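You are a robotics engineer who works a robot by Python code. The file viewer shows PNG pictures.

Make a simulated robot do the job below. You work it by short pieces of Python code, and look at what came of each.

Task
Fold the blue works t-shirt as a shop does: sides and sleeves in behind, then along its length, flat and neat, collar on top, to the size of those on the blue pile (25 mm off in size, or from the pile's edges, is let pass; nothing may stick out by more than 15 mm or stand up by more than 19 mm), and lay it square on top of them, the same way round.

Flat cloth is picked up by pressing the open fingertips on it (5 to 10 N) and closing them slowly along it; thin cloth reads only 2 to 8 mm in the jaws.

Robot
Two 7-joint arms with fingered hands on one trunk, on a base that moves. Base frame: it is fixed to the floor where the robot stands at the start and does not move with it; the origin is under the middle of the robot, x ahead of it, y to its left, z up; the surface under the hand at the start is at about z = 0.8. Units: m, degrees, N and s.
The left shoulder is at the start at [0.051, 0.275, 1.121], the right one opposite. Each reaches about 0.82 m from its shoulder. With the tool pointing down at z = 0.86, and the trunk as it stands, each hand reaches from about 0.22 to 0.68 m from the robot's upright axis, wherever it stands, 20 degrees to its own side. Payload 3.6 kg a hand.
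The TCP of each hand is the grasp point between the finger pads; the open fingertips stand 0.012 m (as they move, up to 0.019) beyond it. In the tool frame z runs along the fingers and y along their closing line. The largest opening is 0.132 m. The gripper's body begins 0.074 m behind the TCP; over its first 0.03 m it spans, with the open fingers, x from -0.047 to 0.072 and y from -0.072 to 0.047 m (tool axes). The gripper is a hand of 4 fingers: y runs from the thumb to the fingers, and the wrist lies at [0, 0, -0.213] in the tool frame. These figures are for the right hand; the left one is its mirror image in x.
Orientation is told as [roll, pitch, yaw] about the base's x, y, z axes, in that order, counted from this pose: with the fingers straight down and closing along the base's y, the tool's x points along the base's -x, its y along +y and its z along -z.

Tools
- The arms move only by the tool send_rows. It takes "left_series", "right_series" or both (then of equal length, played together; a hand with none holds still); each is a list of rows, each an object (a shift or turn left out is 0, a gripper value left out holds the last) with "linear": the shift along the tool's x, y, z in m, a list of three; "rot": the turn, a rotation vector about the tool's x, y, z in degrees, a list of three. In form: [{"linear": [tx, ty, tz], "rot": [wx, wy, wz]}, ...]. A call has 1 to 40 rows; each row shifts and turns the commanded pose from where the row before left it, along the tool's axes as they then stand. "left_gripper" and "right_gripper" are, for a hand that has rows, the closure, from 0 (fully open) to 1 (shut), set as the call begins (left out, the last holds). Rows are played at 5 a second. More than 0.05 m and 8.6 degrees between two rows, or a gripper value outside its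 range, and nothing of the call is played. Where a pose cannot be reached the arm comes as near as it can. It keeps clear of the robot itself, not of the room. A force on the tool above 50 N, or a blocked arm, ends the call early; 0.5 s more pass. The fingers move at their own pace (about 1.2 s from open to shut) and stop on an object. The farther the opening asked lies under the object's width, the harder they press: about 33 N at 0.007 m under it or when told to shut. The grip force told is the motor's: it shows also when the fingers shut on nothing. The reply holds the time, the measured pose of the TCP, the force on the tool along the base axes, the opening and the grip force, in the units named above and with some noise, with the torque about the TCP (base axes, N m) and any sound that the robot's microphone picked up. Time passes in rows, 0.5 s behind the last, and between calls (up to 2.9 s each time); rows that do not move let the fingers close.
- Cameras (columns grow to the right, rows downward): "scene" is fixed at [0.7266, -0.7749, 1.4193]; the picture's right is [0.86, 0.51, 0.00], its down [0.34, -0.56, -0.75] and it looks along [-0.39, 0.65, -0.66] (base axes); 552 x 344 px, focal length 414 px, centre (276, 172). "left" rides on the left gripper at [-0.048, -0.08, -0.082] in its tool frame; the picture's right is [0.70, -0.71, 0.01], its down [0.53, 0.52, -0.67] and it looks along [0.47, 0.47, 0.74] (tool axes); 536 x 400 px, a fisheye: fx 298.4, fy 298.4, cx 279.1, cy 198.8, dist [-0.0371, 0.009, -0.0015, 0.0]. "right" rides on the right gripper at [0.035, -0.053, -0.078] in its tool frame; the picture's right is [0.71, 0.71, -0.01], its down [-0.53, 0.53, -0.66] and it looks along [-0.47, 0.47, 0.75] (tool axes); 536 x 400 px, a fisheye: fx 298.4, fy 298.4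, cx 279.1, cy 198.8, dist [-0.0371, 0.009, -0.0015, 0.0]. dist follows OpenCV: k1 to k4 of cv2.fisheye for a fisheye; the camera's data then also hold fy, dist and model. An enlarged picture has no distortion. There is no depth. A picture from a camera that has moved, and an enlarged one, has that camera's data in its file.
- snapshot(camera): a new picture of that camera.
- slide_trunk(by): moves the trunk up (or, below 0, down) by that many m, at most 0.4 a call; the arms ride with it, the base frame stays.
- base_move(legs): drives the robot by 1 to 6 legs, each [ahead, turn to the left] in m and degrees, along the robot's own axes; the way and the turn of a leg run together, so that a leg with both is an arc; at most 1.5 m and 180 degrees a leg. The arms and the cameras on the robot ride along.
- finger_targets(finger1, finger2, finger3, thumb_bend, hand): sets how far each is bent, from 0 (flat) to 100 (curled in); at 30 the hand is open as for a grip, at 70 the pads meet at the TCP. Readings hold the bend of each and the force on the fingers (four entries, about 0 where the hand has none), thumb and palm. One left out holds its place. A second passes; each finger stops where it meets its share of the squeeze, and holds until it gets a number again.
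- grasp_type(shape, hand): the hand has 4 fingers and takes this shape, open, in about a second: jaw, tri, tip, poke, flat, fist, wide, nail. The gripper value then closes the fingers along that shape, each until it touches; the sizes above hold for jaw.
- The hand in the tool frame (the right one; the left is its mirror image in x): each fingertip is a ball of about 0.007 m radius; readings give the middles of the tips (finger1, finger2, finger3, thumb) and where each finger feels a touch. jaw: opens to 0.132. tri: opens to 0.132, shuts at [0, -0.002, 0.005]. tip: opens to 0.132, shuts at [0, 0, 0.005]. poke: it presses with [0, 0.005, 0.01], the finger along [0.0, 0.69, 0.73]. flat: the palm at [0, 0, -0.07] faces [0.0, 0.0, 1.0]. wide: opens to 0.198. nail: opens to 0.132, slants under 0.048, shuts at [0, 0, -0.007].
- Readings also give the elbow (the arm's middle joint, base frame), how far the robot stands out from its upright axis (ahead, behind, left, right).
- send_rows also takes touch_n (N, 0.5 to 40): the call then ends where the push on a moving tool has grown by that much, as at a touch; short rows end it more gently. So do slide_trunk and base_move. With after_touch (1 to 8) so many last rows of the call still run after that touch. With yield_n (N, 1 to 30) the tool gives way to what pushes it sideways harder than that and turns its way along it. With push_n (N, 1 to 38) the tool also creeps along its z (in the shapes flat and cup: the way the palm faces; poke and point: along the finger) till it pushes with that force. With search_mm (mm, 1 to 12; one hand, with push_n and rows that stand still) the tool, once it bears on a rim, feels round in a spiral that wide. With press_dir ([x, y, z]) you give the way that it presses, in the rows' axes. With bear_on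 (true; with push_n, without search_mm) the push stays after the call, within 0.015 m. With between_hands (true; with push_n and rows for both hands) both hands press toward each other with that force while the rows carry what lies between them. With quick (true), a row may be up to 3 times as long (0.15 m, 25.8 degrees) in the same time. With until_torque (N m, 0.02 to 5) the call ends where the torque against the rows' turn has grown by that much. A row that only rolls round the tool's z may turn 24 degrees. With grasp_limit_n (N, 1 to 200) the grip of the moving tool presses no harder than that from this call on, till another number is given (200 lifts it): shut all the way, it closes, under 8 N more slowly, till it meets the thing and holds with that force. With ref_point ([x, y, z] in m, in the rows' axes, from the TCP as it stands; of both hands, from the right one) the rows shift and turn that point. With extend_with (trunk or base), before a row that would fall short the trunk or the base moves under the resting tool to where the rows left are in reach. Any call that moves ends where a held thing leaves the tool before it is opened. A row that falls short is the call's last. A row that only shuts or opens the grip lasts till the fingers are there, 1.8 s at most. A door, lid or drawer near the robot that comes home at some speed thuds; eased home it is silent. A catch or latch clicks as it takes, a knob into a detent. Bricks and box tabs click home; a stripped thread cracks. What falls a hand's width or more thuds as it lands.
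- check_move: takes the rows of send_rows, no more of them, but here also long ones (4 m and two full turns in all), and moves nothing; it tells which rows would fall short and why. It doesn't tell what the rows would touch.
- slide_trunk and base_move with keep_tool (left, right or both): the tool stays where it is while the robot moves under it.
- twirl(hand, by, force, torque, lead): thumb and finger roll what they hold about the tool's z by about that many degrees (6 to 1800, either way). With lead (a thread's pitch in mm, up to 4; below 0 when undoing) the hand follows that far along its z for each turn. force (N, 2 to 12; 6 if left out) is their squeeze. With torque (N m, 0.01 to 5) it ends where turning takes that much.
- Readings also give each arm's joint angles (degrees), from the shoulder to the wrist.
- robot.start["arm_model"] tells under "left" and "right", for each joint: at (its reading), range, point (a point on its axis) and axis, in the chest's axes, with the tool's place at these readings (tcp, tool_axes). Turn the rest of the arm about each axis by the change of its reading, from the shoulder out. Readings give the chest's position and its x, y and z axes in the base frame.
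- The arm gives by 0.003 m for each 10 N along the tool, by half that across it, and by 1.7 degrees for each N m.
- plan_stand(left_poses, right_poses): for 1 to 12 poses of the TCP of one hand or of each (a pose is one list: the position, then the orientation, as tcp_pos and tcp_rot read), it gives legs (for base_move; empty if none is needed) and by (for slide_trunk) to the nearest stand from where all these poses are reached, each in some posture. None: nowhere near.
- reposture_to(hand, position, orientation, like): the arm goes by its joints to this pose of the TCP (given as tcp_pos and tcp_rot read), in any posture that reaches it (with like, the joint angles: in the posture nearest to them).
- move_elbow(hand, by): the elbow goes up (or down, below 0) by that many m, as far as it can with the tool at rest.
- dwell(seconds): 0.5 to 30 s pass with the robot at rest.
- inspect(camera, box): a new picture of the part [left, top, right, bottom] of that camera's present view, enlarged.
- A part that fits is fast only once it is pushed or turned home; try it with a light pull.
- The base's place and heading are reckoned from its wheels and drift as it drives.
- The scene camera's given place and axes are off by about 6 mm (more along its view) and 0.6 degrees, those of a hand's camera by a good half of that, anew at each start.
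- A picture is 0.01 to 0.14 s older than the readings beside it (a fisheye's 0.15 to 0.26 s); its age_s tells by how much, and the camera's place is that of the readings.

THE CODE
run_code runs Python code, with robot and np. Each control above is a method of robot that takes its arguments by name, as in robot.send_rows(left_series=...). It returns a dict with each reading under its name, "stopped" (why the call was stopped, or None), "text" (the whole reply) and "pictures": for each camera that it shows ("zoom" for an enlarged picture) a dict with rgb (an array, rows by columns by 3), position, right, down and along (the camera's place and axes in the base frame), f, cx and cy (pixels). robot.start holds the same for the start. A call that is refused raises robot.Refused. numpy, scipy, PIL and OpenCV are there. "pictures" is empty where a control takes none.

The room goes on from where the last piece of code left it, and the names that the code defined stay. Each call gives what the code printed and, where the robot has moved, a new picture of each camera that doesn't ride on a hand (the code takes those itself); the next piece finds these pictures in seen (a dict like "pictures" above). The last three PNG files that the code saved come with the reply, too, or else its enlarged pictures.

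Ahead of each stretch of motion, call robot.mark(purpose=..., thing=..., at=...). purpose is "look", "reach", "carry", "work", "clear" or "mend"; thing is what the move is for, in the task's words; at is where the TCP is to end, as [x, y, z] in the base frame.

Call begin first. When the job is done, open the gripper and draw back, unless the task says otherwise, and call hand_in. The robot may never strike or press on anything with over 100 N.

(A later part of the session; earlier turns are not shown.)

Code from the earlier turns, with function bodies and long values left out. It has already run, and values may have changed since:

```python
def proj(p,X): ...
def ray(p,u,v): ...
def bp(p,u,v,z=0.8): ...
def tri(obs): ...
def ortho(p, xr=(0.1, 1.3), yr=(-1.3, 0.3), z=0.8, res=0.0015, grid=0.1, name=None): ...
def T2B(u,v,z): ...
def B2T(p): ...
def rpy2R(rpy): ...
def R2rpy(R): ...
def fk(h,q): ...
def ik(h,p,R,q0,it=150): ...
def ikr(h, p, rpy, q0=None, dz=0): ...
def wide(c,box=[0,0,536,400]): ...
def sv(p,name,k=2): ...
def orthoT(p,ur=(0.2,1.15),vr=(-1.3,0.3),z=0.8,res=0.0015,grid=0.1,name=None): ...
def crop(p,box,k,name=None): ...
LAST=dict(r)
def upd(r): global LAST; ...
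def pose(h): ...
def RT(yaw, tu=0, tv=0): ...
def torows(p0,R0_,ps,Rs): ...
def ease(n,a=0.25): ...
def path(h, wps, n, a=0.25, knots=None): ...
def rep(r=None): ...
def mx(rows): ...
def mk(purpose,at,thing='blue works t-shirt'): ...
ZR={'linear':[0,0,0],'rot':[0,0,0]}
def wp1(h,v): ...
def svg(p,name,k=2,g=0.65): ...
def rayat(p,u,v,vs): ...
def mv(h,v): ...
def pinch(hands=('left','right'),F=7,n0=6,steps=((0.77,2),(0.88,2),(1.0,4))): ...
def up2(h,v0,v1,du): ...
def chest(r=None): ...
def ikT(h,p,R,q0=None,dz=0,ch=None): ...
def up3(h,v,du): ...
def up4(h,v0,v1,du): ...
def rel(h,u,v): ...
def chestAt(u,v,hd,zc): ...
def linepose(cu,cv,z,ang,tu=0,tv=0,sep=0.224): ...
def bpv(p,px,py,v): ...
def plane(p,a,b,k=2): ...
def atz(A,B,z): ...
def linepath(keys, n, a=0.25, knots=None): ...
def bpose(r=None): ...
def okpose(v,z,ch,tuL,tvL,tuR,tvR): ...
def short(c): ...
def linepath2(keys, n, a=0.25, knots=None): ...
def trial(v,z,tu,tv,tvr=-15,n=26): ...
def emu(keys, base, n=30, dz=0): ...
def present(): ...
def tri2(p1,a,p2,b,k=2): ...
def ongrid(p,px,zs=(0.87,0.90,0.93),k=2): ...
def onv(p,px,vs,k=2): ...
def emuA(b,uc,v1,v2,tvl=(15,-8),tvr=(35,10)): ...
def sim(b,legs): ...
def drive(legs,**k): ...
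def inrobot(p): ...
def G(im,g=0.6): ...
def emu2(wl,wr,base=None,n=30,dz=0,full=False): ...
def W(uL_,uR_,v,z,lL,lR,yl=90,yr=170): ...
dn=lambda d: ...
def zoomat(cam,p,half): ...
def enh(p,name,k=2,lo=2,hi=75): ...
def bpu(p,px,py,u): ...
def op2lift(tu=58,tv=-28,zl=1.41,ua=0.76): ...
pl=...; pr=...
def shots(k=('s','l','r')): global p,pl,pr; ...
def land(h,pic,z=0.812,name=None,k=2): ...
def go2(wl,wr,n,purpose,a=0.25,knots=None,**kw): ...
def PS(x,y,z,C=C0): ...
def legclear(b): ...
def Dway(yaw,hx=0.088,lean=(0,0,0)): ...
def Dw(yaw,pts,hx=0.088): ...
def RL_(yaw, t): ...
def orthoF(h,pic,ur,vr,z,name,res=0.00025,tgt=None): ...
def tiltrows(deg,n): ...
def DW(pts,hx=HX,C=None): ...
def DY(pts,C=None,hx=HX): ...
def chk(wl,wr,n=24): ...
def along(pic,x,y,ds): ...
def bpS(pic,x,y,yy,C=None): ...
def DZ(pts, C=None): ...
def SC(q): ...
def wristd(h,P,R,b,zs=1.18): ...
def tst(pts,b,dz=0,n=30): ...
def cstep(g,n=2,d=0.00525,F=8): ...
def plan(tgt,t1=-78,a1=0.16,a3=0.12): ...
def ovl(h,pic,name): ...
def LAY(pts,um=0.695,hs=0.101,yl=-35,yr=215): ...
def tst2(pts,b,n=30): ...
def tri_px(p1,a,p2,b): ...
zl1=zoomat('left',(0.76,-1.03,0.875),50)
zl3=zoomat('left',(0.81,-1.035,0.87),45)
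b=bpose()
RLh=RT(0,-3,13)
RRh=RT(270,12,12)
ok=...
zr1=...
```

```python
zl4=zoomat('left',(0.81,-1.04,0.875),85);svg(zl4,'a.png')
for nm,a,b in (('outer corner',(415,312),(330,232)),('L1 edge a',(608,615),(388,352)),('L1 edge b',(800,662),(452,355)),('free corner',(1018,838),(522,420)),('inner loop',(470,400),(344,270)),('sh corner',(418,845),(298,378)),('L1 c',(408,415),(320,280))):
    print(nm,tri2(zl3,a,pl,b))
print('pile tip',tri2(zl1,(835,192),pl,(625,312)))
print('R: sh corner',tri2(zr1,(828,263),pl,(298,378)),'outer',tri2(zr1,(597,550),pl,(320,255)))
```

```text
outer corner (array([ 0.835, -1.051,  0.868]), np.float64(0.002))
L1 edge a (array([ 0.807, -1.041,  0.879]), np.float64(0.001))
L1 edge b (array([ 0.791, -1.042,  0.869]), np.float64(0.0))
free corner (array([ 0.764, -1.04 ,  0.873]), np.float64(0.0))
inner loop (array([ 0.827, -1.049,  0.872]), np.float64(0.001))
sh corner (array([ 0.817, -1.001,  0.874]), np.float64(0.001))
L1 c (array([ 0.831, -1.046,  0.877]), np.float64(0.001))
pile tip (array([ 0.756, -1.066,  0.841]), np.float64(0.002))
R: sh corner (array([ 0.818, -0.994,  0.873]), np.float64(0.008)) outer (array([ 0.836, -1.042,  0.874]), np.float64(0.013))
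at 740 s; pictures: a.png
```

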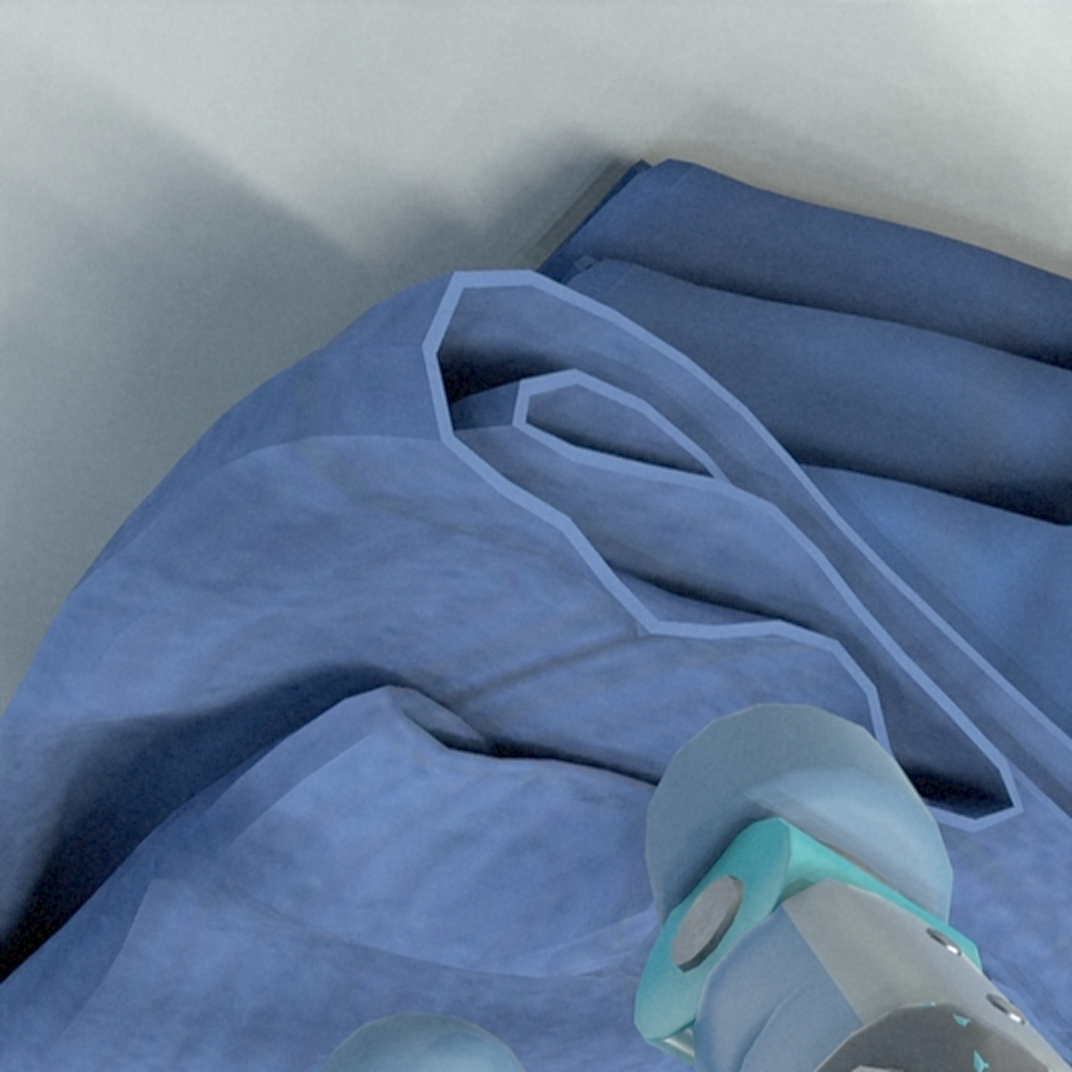

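```python
robot.mark(purpose='mend',thing='blue works t-shirt',at=list(T2B(0.805,-1.038,0.873)))
P0,_=pose('left');cur=B2T(P0)
ser=path('left',[((0.805,-1.040,0.89),RLh),((0.805,-1.038,0.873),RLh)],7,a=0.25)
upd(robot.send_rows(left_series=ser));rep();print(LAST['left_finger forces'])
zl5=zoomat('left',(0.805,-1.04,0.872),110);svg(zl5,'a.png')
```

```text
t 742.4 stopped None
left [ 0.8045 -1.0374  0.8727] rot [12.9, 3.2, -7.1] F [ 0.4  0.1 -0.2] open 0.0293 grip 0.1 q [ 83.  19. -83.  10. -87.  92. -42.]
right [ 0.5551 -1.0202  0.975 ] rot [12.5, 12.1, -94.4] F [ 0.2 -0.2  0.3] open 0.0308 grip 0.0 q [  93.   10.  -71.   79.  -91.   74. -137.]
[0.1, 0.0, 0.0, 0.0, 0.0, 0.0]
at 742 s; pictures: scene, a.png
```

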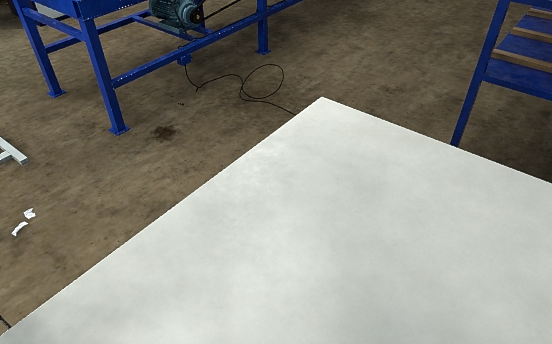

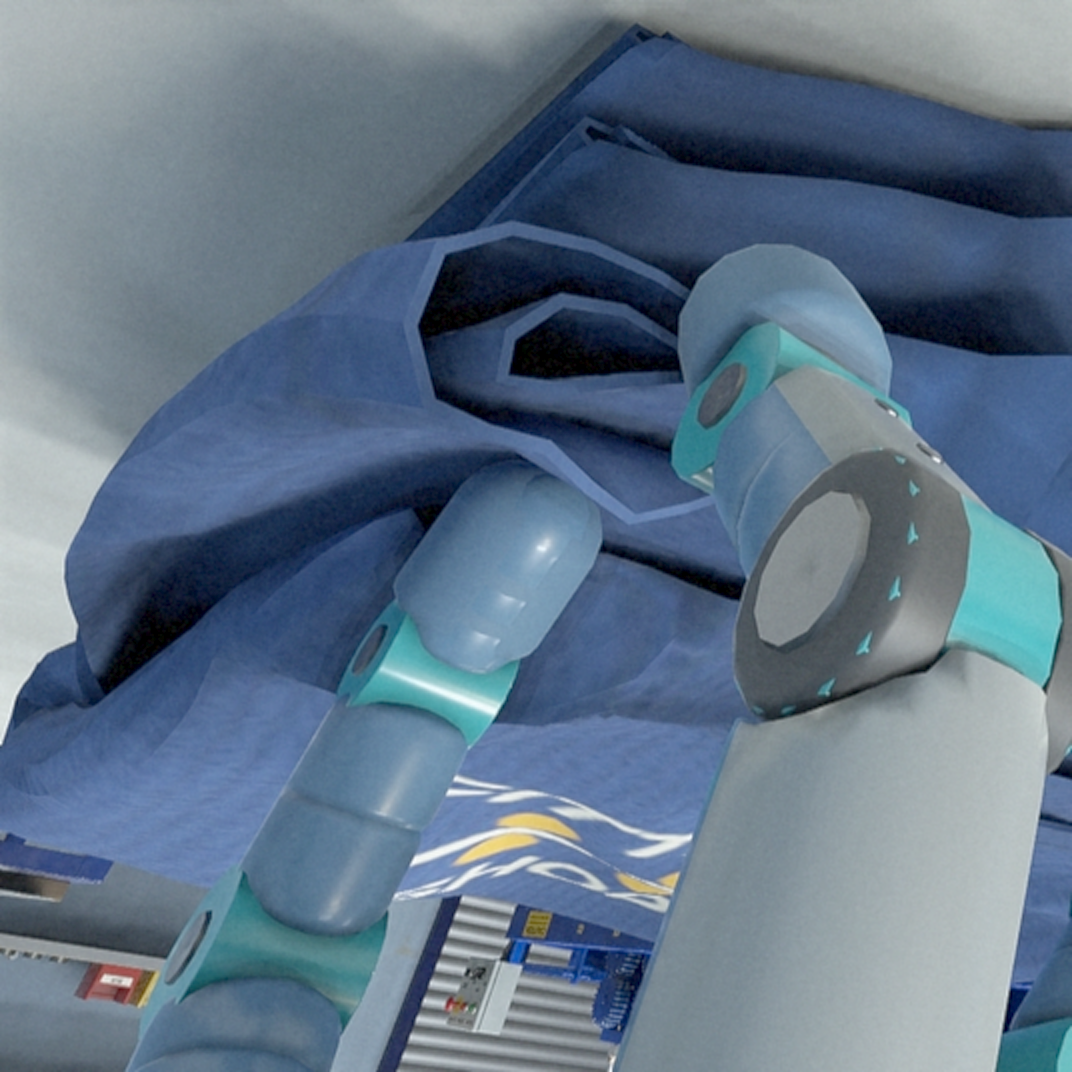

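```python
upd(robot.send_rows(left_series=[ZR]*2,left_gripper=0.88))
upd(robot.send_rows(left_series=[ZR]*4,left_gripper=1.0));rep();print(LAST['left_finger forces'],LAST['left_fingertips'])
zl5=zoomat('left',(0.805,-1.04,0.872),110);svg(zl5,'a.png')
zr1=zoomat('right',(0.80,-1.04,0.875),45);svg(zr1,'b.png')
```

```text
t 744.7 stopped None
left [ 0.8046 -1.0373  0.8731] rot [12.9, 3.1, -7.1] F [0.7 0.3 0.2] open 0.0144 grip 33.1 q [ 83.  19. -83.  10. -87.  92. -42.]
right [ 0.555  -1.0201  0.9749] rot [12.5, 12.1, -94.4] F [ 0.1 -0.2  0.3] open 0.0308 grip 0.2 q [  93.   10.  -71.   79.  -91.   74. -137.]
[0.0, 0.0, 0.0, 0.0, 0.0, 0.0] [[-0.0776, 0.0005, 0.0037], [-0.0004, 0.0067, 0.0009], [0.0749, 0.0004, 0.0037], [0.0003, -0.0065, 0.0023]]
at 745 s; pictures: scene, a.png, b.png
```

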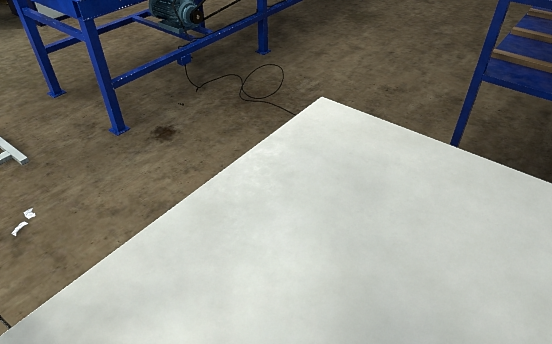

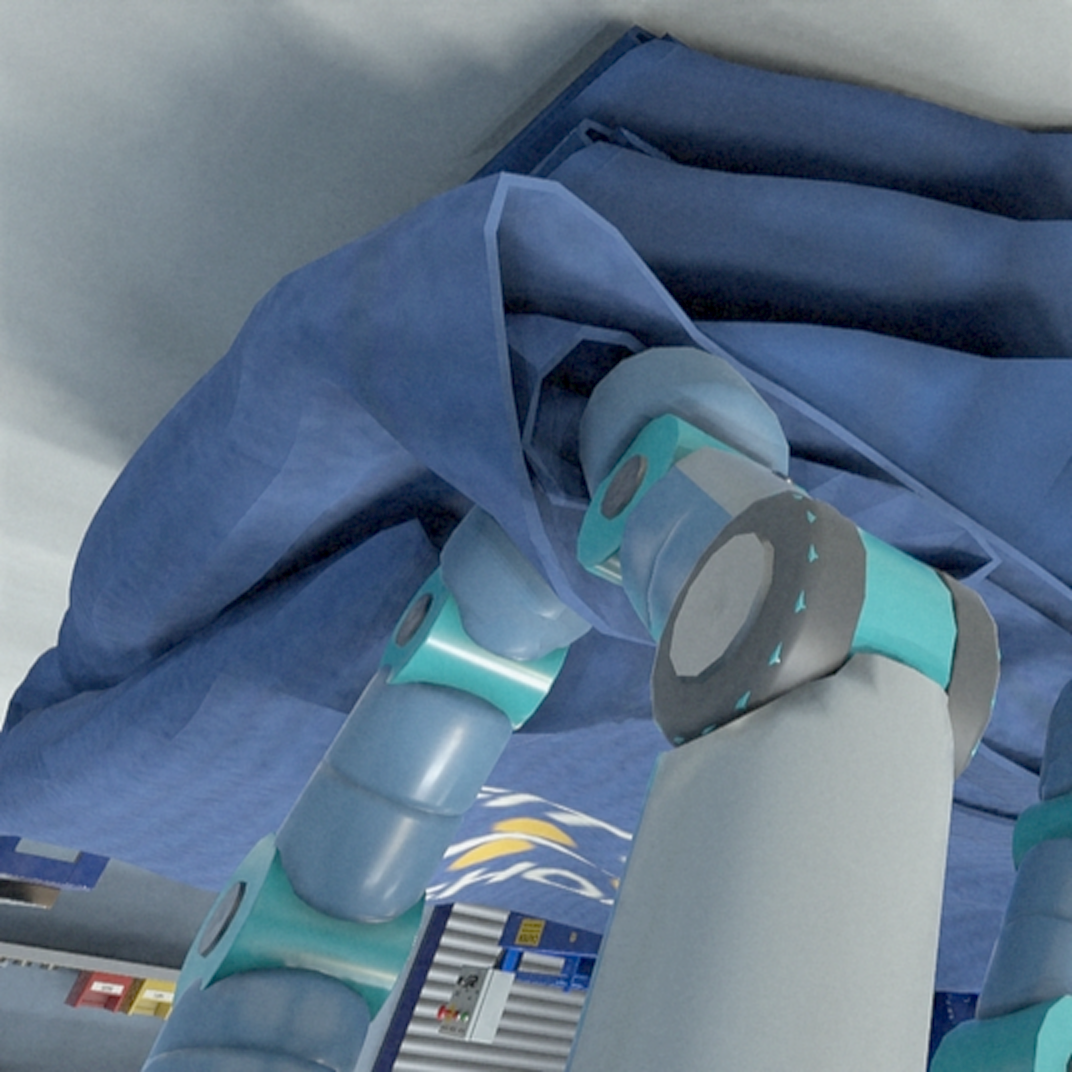

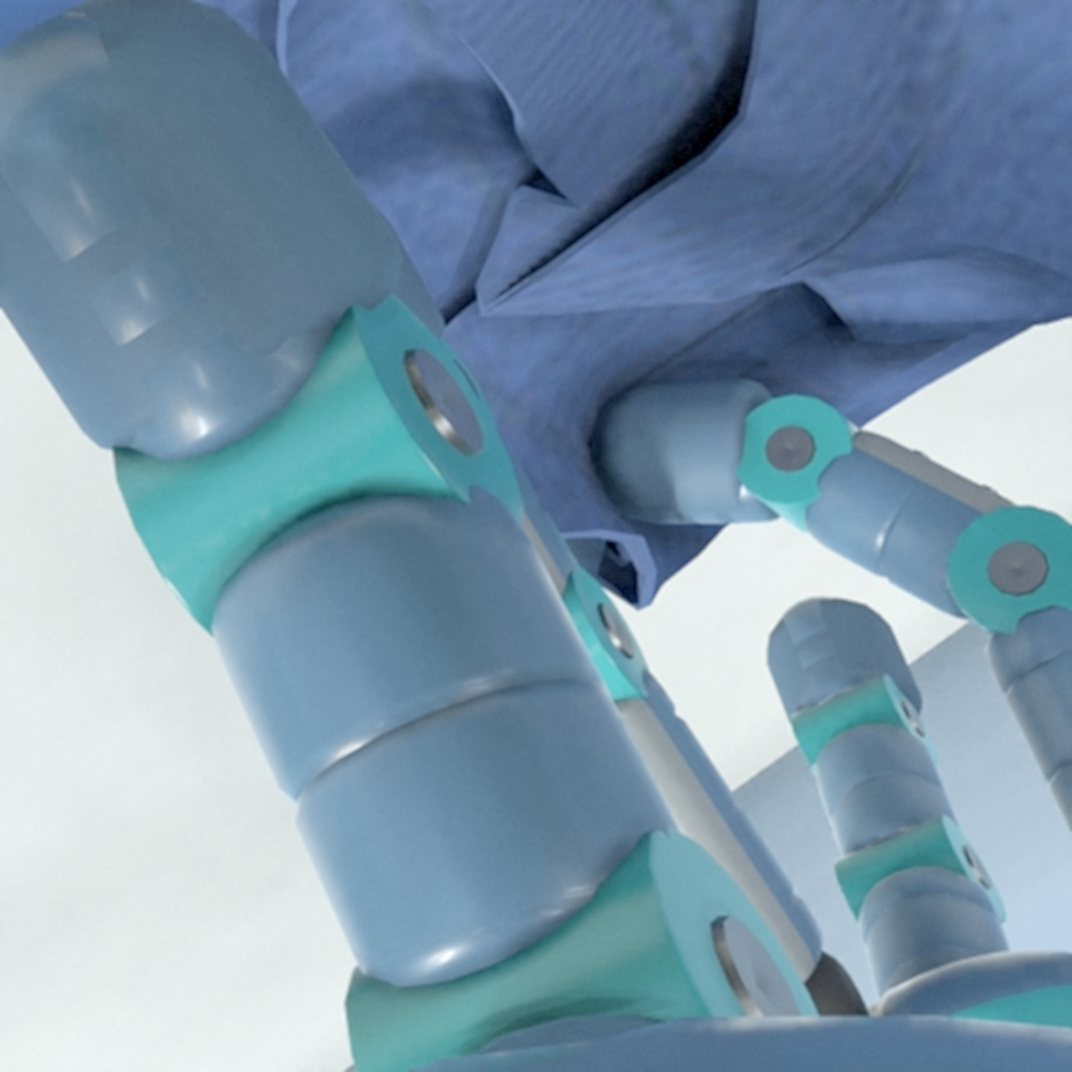

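```python
RLp=RT(0,-7,13)
robot.mark(purpose='mend',thing='blue works t-shirt',at=list(T2B(0.778,-1.040,0.882)))
ser=path('left',[((0.797,-1.039,0.881),RT(0,-6,13)),((0.778,-1.040,0.882),RLp)],7,a=0.25)
upd(robot.send_rows(left_series=ser));rep()
zl5=zoomat('left',(0.80,-1.04,0.872),130);svg(zl5,'a.png')
zr1=zoomat('right',(0.80,-1.02,0.875),60);svg(zr1,'b.png')
```

```text
t 746.6 stopped None
left [ 0.7783 -1.0404  0.8814] rot [12.8, 6.9, -7.6] F [0.6 0.5 0.1] open 0.0144 grip 33.5 q [ 84.  28. -88.  30. -79.  92. -32.]
right [ 0.5551 -1.0201  0.9749] rot [12.5, 12.1, -94.4] F [ 0.1 -0.1  0.2] open 0.0308 grip 0.1 q [  92.   10.  -71.   78.  -91.   74. -137.]
at 747 s; pictures: scene, a.png, b.png
```

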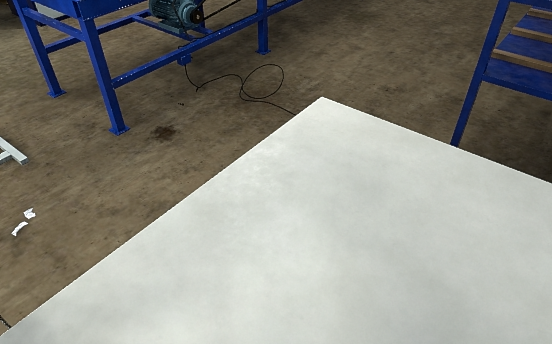

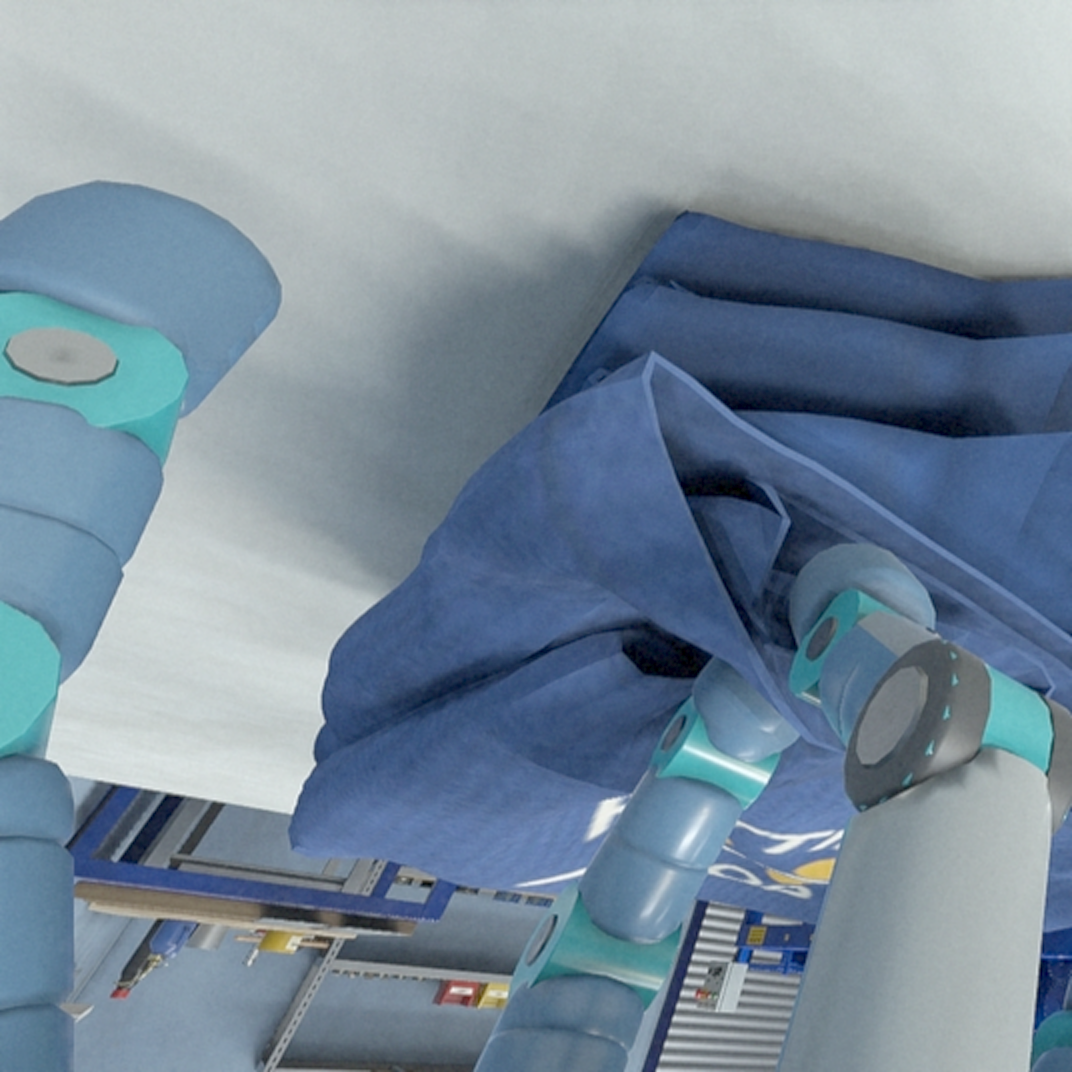

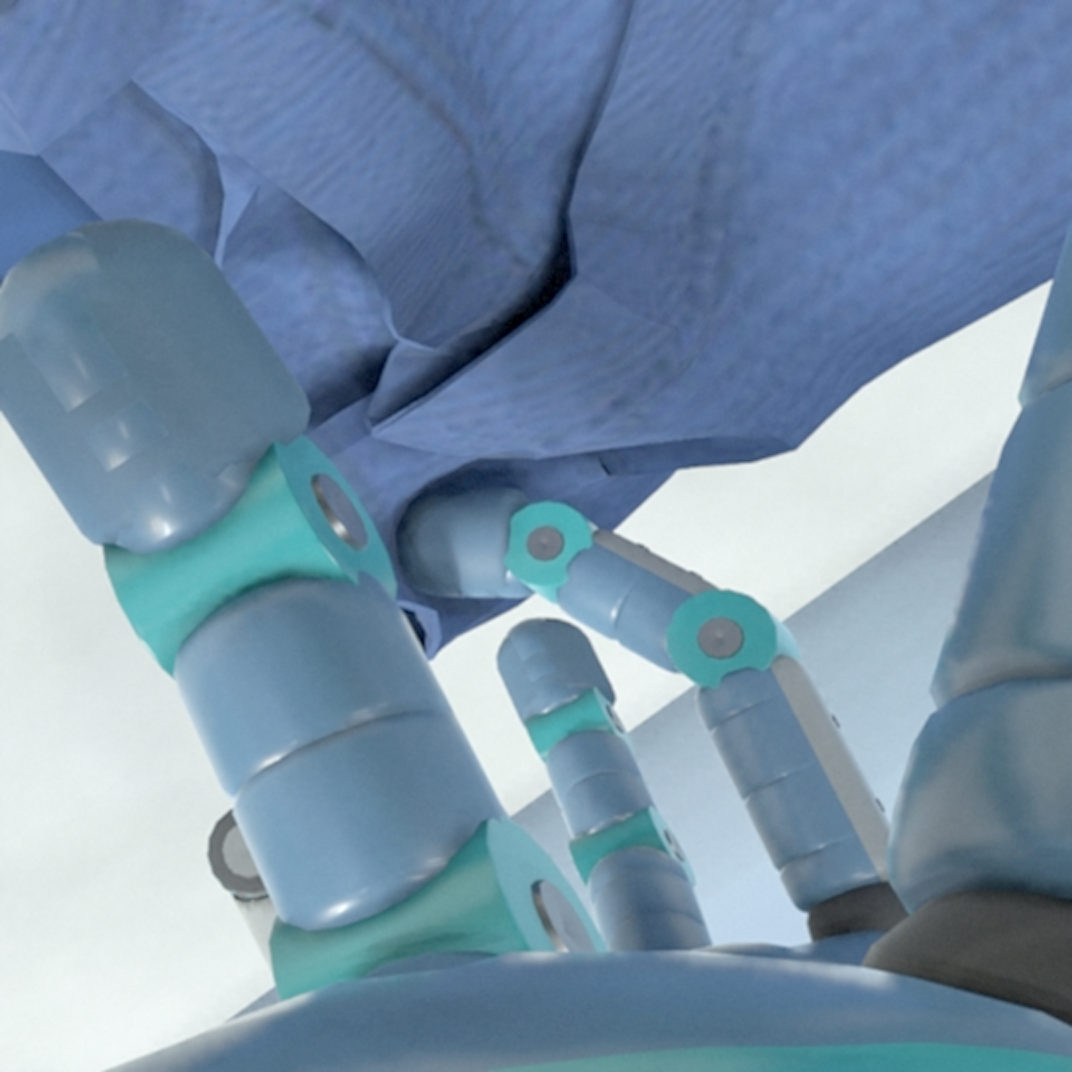

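```python
for nm,q in (('corner',(653,355)),('e1',(520,435)),('e2',(425,555)),('bulge',(333,650)),('bulge2',(318,745)),('top',(292,840))):
    print(nm,[B2T(bp(zl5,q[0]/2,q[1]/2,z)).round(3) for z in (0.86,0.87,0.88)])
print('pile',B2T(bp(zl5,685/2,212/2,0.805)).round(3),B2T(bp(zl5,545/2,410/2,0.805)).round(3))
print(tri2(zl5,(653,355),zr1,(432,657)),B2T(np.array(zl5['position'])))
```

```text
corner [array([ 0.818, -1.052,  0.86 ]), array([ 0.819, -1.066,  0.87 ]), array([ 0.819, -1.08 ,  0.88 ])]
e1 [array([ 0.826, -1.018,  0.86 ]), array([ 0.826, -1.037,  0.87 ]), array([ 0.825, -1.056,  0.88 ])]
e2 [array([ 0.831, -0.955,  0.86 ]), array([ 0.83 , -0.983,  0.87 ]), array([ 0.828, -1.012,  0.88 ])]
bulge [array([ 0.84 , -0.861,  0.86 ]), array([ 0.838, -0.904,  0.87 ]), array([ 0.835, -0.946,  0.88 ])]
bulge2 [array([ 0.836, -0.706,  0.86 ]), array([ 0.834, -0.772,  0.87 ]), array([ 0.832, -0.838,  0.88 ])]
top [array([ 0.83 , -0.247,  0.86 ]), array([ 0.829, -0.381,  0.87 ]), array([ 0.828, -0.516,  0.88 ])]
pile [ 0.823 -1.022  0.805] [ 0.827 -0.931  0.805]
(array([ 0.823, -1.048,  0.869]), np.float64(0.021)) [ 0.82321604 -1.14434719  0.9267    ]
at 747 s; pictures: none, as the robot has not moved
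```

```python
robot.mark(purpose='mend',thing='blue works t-shirt',at=list(T2B(0.80,-1.045,0.96)))
ser=path('left',[((0.776,-1.047,0.879),RLp)],3,a=0.25)+[ZR]
upd(robot.send_rows(left_series=ser,left_gripper=0.78))
ser=path('left',[((0.776,-1.066,0.886),RLp),((0.785,-1.068,0.92),RT(3,-3,10)),((0.80,-1.045,0.96),RT(30,0,8))],11,a=0.25,knots=[0,0.28,0.55,1])
print(mx(ser));upd(robot.send_rows(left_series=ser));rep()
zl6=zoomat('left',(0.78,-1.02,0.875),130);svg(zl6,'a.png')
zr1=zoomat('right',(0.78,-1.01,0.875),60);svg(zr1,'b.png')
```

```text
(np.float64(0.017), np.float64(7.4))
t 748.8 stopped None
left [ 0.7749 -1.0543  0.8803] rot [13.2, 6.6, -6.9] F [ 0.4  0.1 -0.3] open 0.0296 grip 0.0 q [ 84.  19. -88.  15. -79.  94. -38.]
right [ 0.555  -1.0203  0.975 ] rot [12.5, 12.1, -94.4] F [ 0.2 -0.1  0.2] open 0.0308 grip 0.0 q [  92.   10.  -71.   78.  -91.   74. -137.]
at 749 s; pictures: scene, a.png, b.png
```

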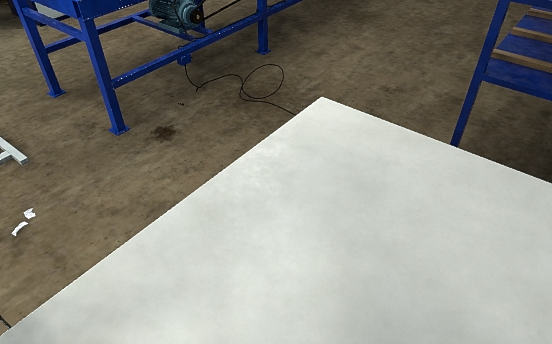

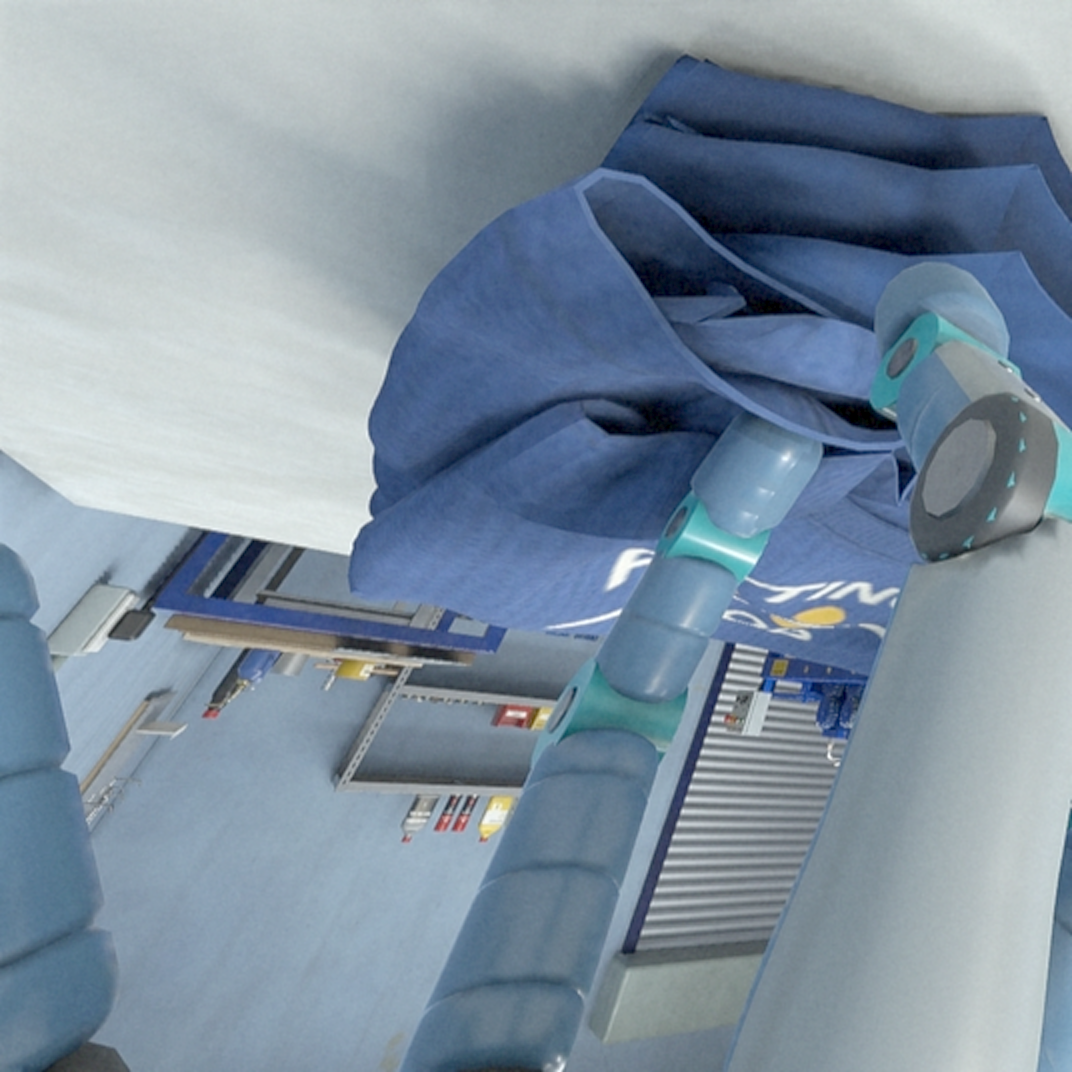

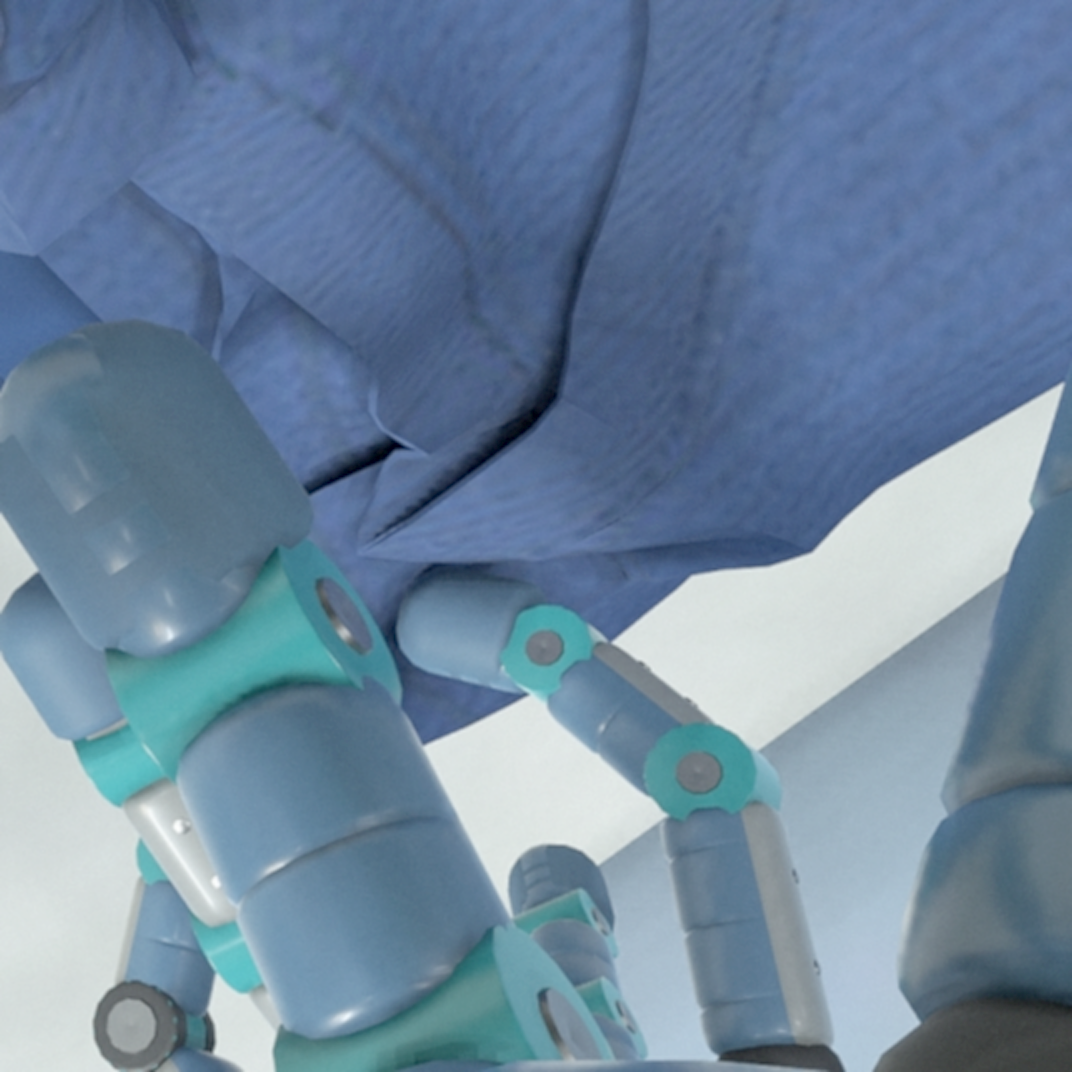

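```python
print(LAST['text'][:900])
print(wristd('left',B2T(pose('left')[0]),pose('left')[1],bpose()))
```

```text
t: 748.8
left_tcp_pos: [0.6367, -1.1431, 0.8803]
left_tcp_rot: [13.2, 6.6, -6.9]
left_ft_force: [0.4, 0.0, -0.3]
left_torque: [0.01, 0.08, 0.03]
left_opening: 0.0296
left_grip_force: 0.0
left_shape: tip
left_bend: [5.0, 61.0, 6.0, 61.0]
left_finger forces: [0.0, 0.1, 0.1, 0.1, 0.0, 0.0]
left_fingertips: [[-0.0964, 0.0001, -0.0104], [-0.0001, 0.0218, 0.0054], [0.0958, -0.0006, -0.0084], [-0.0006, -0.0225, 0.005]]
left_joint angles: [84.2, 19.2, -88.3, 15.1, -79.1, 94.1, -37.6]
left_elbow: [0.487, -0.961, 1.133]
left hand out of reach, approached as far as the arm can: row 3 (row 3: the arm is stretched; short by 0.009 m and 0.0 degrees)
right_tcp_pos: [0.4227, -1.0818, 0.975]
right_tcp_rot: [12.5, 12.1, -94.4]
right_ft_force: [0.2, -0.1, 0.2]
right_torque: [0.09, 0.01, 0.01]
right_opening: 0.0308
right_grip_force: 0.0
right_shape: tip
right_bend: [9.0, 61.0, 5.0, 61.0]
right_finger forces
0.6039221916812045
at 749 s; pictures: none, as the robot has not moved
```

```python
ok=go2([((0.775,-1.064,0.886),RT(0,-3,6)),((0.785,-1.062,0.92),RT(8,0,5)),((0.80,-1.045,0.96),RT(30,0,6))],None,11,'mend',knots=[0,0.28,0.55,1])
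if ok:
    zl6=zoomat('left',(0.78,-1.02,0.875),110);svg(zl6,'a.png')
    zr1=zoomat('right',(0.78,-1.01,0.875),60);svg(zr1,'b.png')
```

```text
11 [(0.018, 5.9)] OK
t 751.4 stopped None
left [ 0.7996 -1.0443  0.9603] rot [5.5, -2.4, 22.5] F [ 0.5 -0.1  0.1] open 0.0296 grip 0.1 q [ 90.  40. -87.  47. -79.  89.   6.]
right [ 0.5549 -1.0202  0.975 ] rot [12.5, 12.1, -94.4] F [ 0.2 -0.1  0.2] open 0.0308 grip 0.0 q [  92.   10.  -71.   78.  -91.   74. -137.]
at 751 s; pictures: scene, a.png, b.png
```

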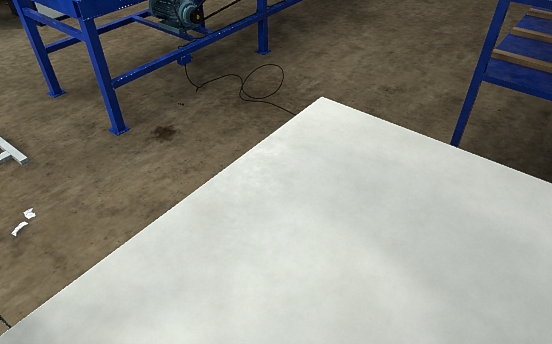

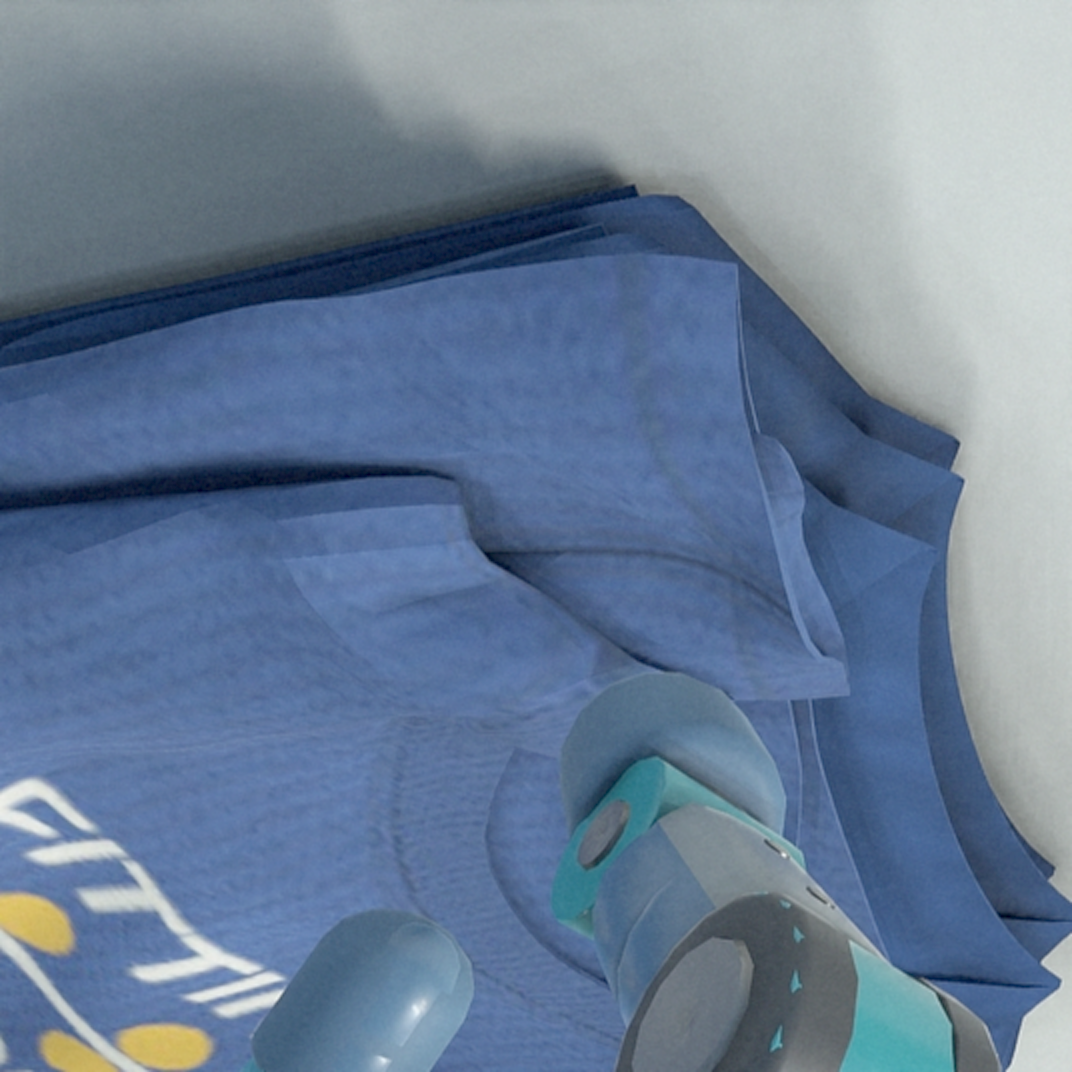

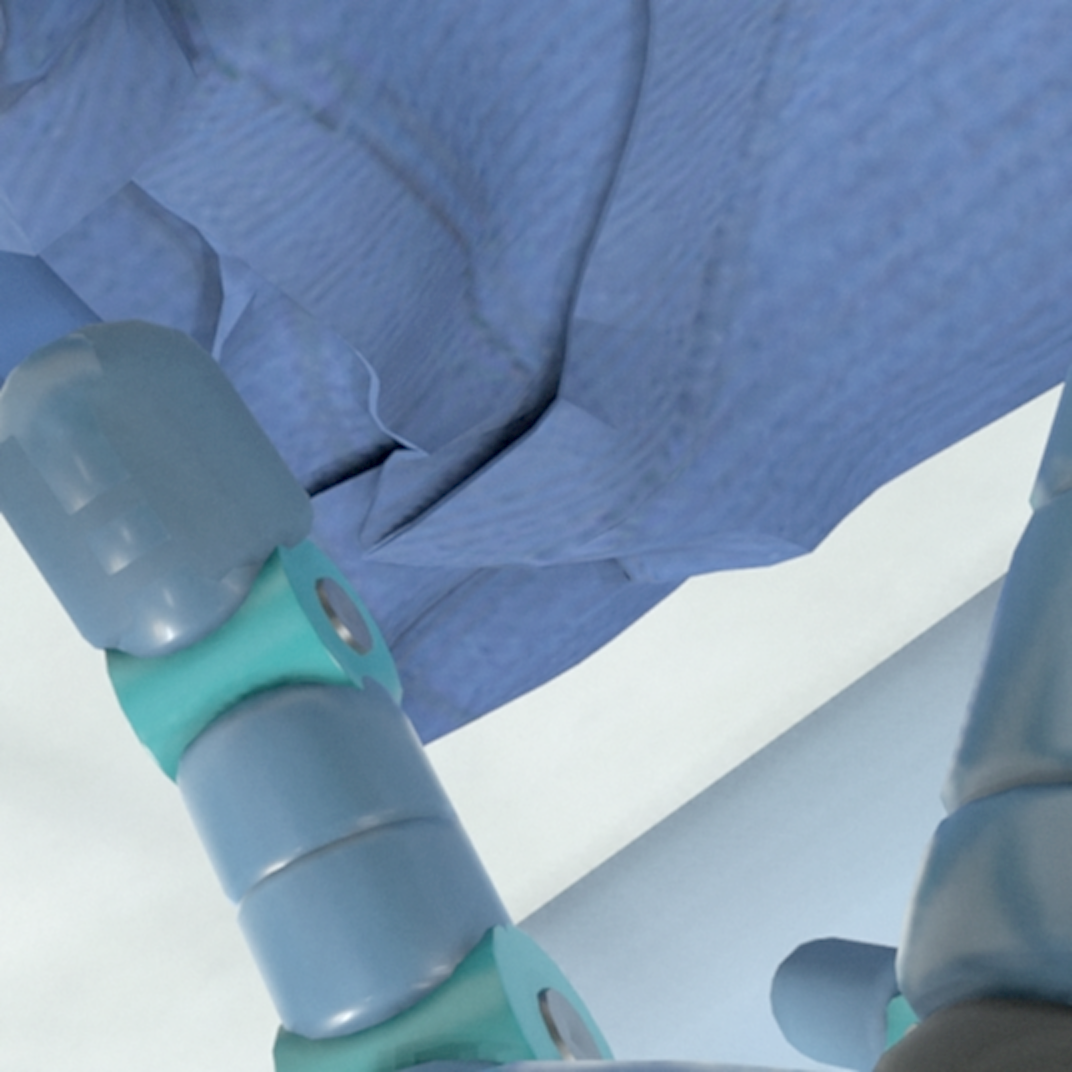

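```python
for nm,q in (('sh corner',(460,482)),('sh2',(485,555)),('edge',(210,497)),('hem corner',(738,265)),('free',(848,692)),('hem edge',(300,298))):
    print(nm,[B2T(bp(zl6,q[0]/2,q[1]/2,z)).round(3) for z in (0.865,0.875,0.885)])
print(tri2(zl6,(460,482),zl5,(622,630)))
zr2=zoomat('right',(0.60,-1.0,0.885),90);svg(zr2,'b.png')
zl7=zoomat('left',(0.62,-1.0,0.885),60);svg(zl7,'a.png')
orthoF('left',zl6,(0.70,0.88),(-1.10,-0.88),0.878,'o.png')
```

```text
sh corner [array([ 0.799, -0.994,  0.865]), array([ 0.804, -1.001,  0.875]), array([ 0.809, -1.009,  0.885])]
sh2 [array([ 0.784, -0.991,  0.865]), array([ 0.79 , -0.998,  0.875]), array([ 0.796, -1.006,  0.885])]
edge [array([ 0.805, -0.947,  0.865]), array([ 0.81 , -0.957,  0.875]), array([ 0.815, -0.967,  0.885])]
hem corner [array([ 0.824, -1.055,  0.865]), array([ 0.828, -1.058,  0.875]), array([ 0.831, -1.062,  0.885])]
free [array([ 0.741, -1.046,  0.865]), array([ 0.75 , -1.05 ,  0.875]), array([ 0.759, -1.054,  0.885])]
hem edge [array([ 0.834, -0.986,  0.865]), array([ 0.837, -0.994,  0.875]), array([ 0.84 , -1.002,  0.885])]
(array([ 0.802, -1.002,  0.877]), np.float64(0.006))
at 751 s; pictures: b.png, a.png, o.png
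```

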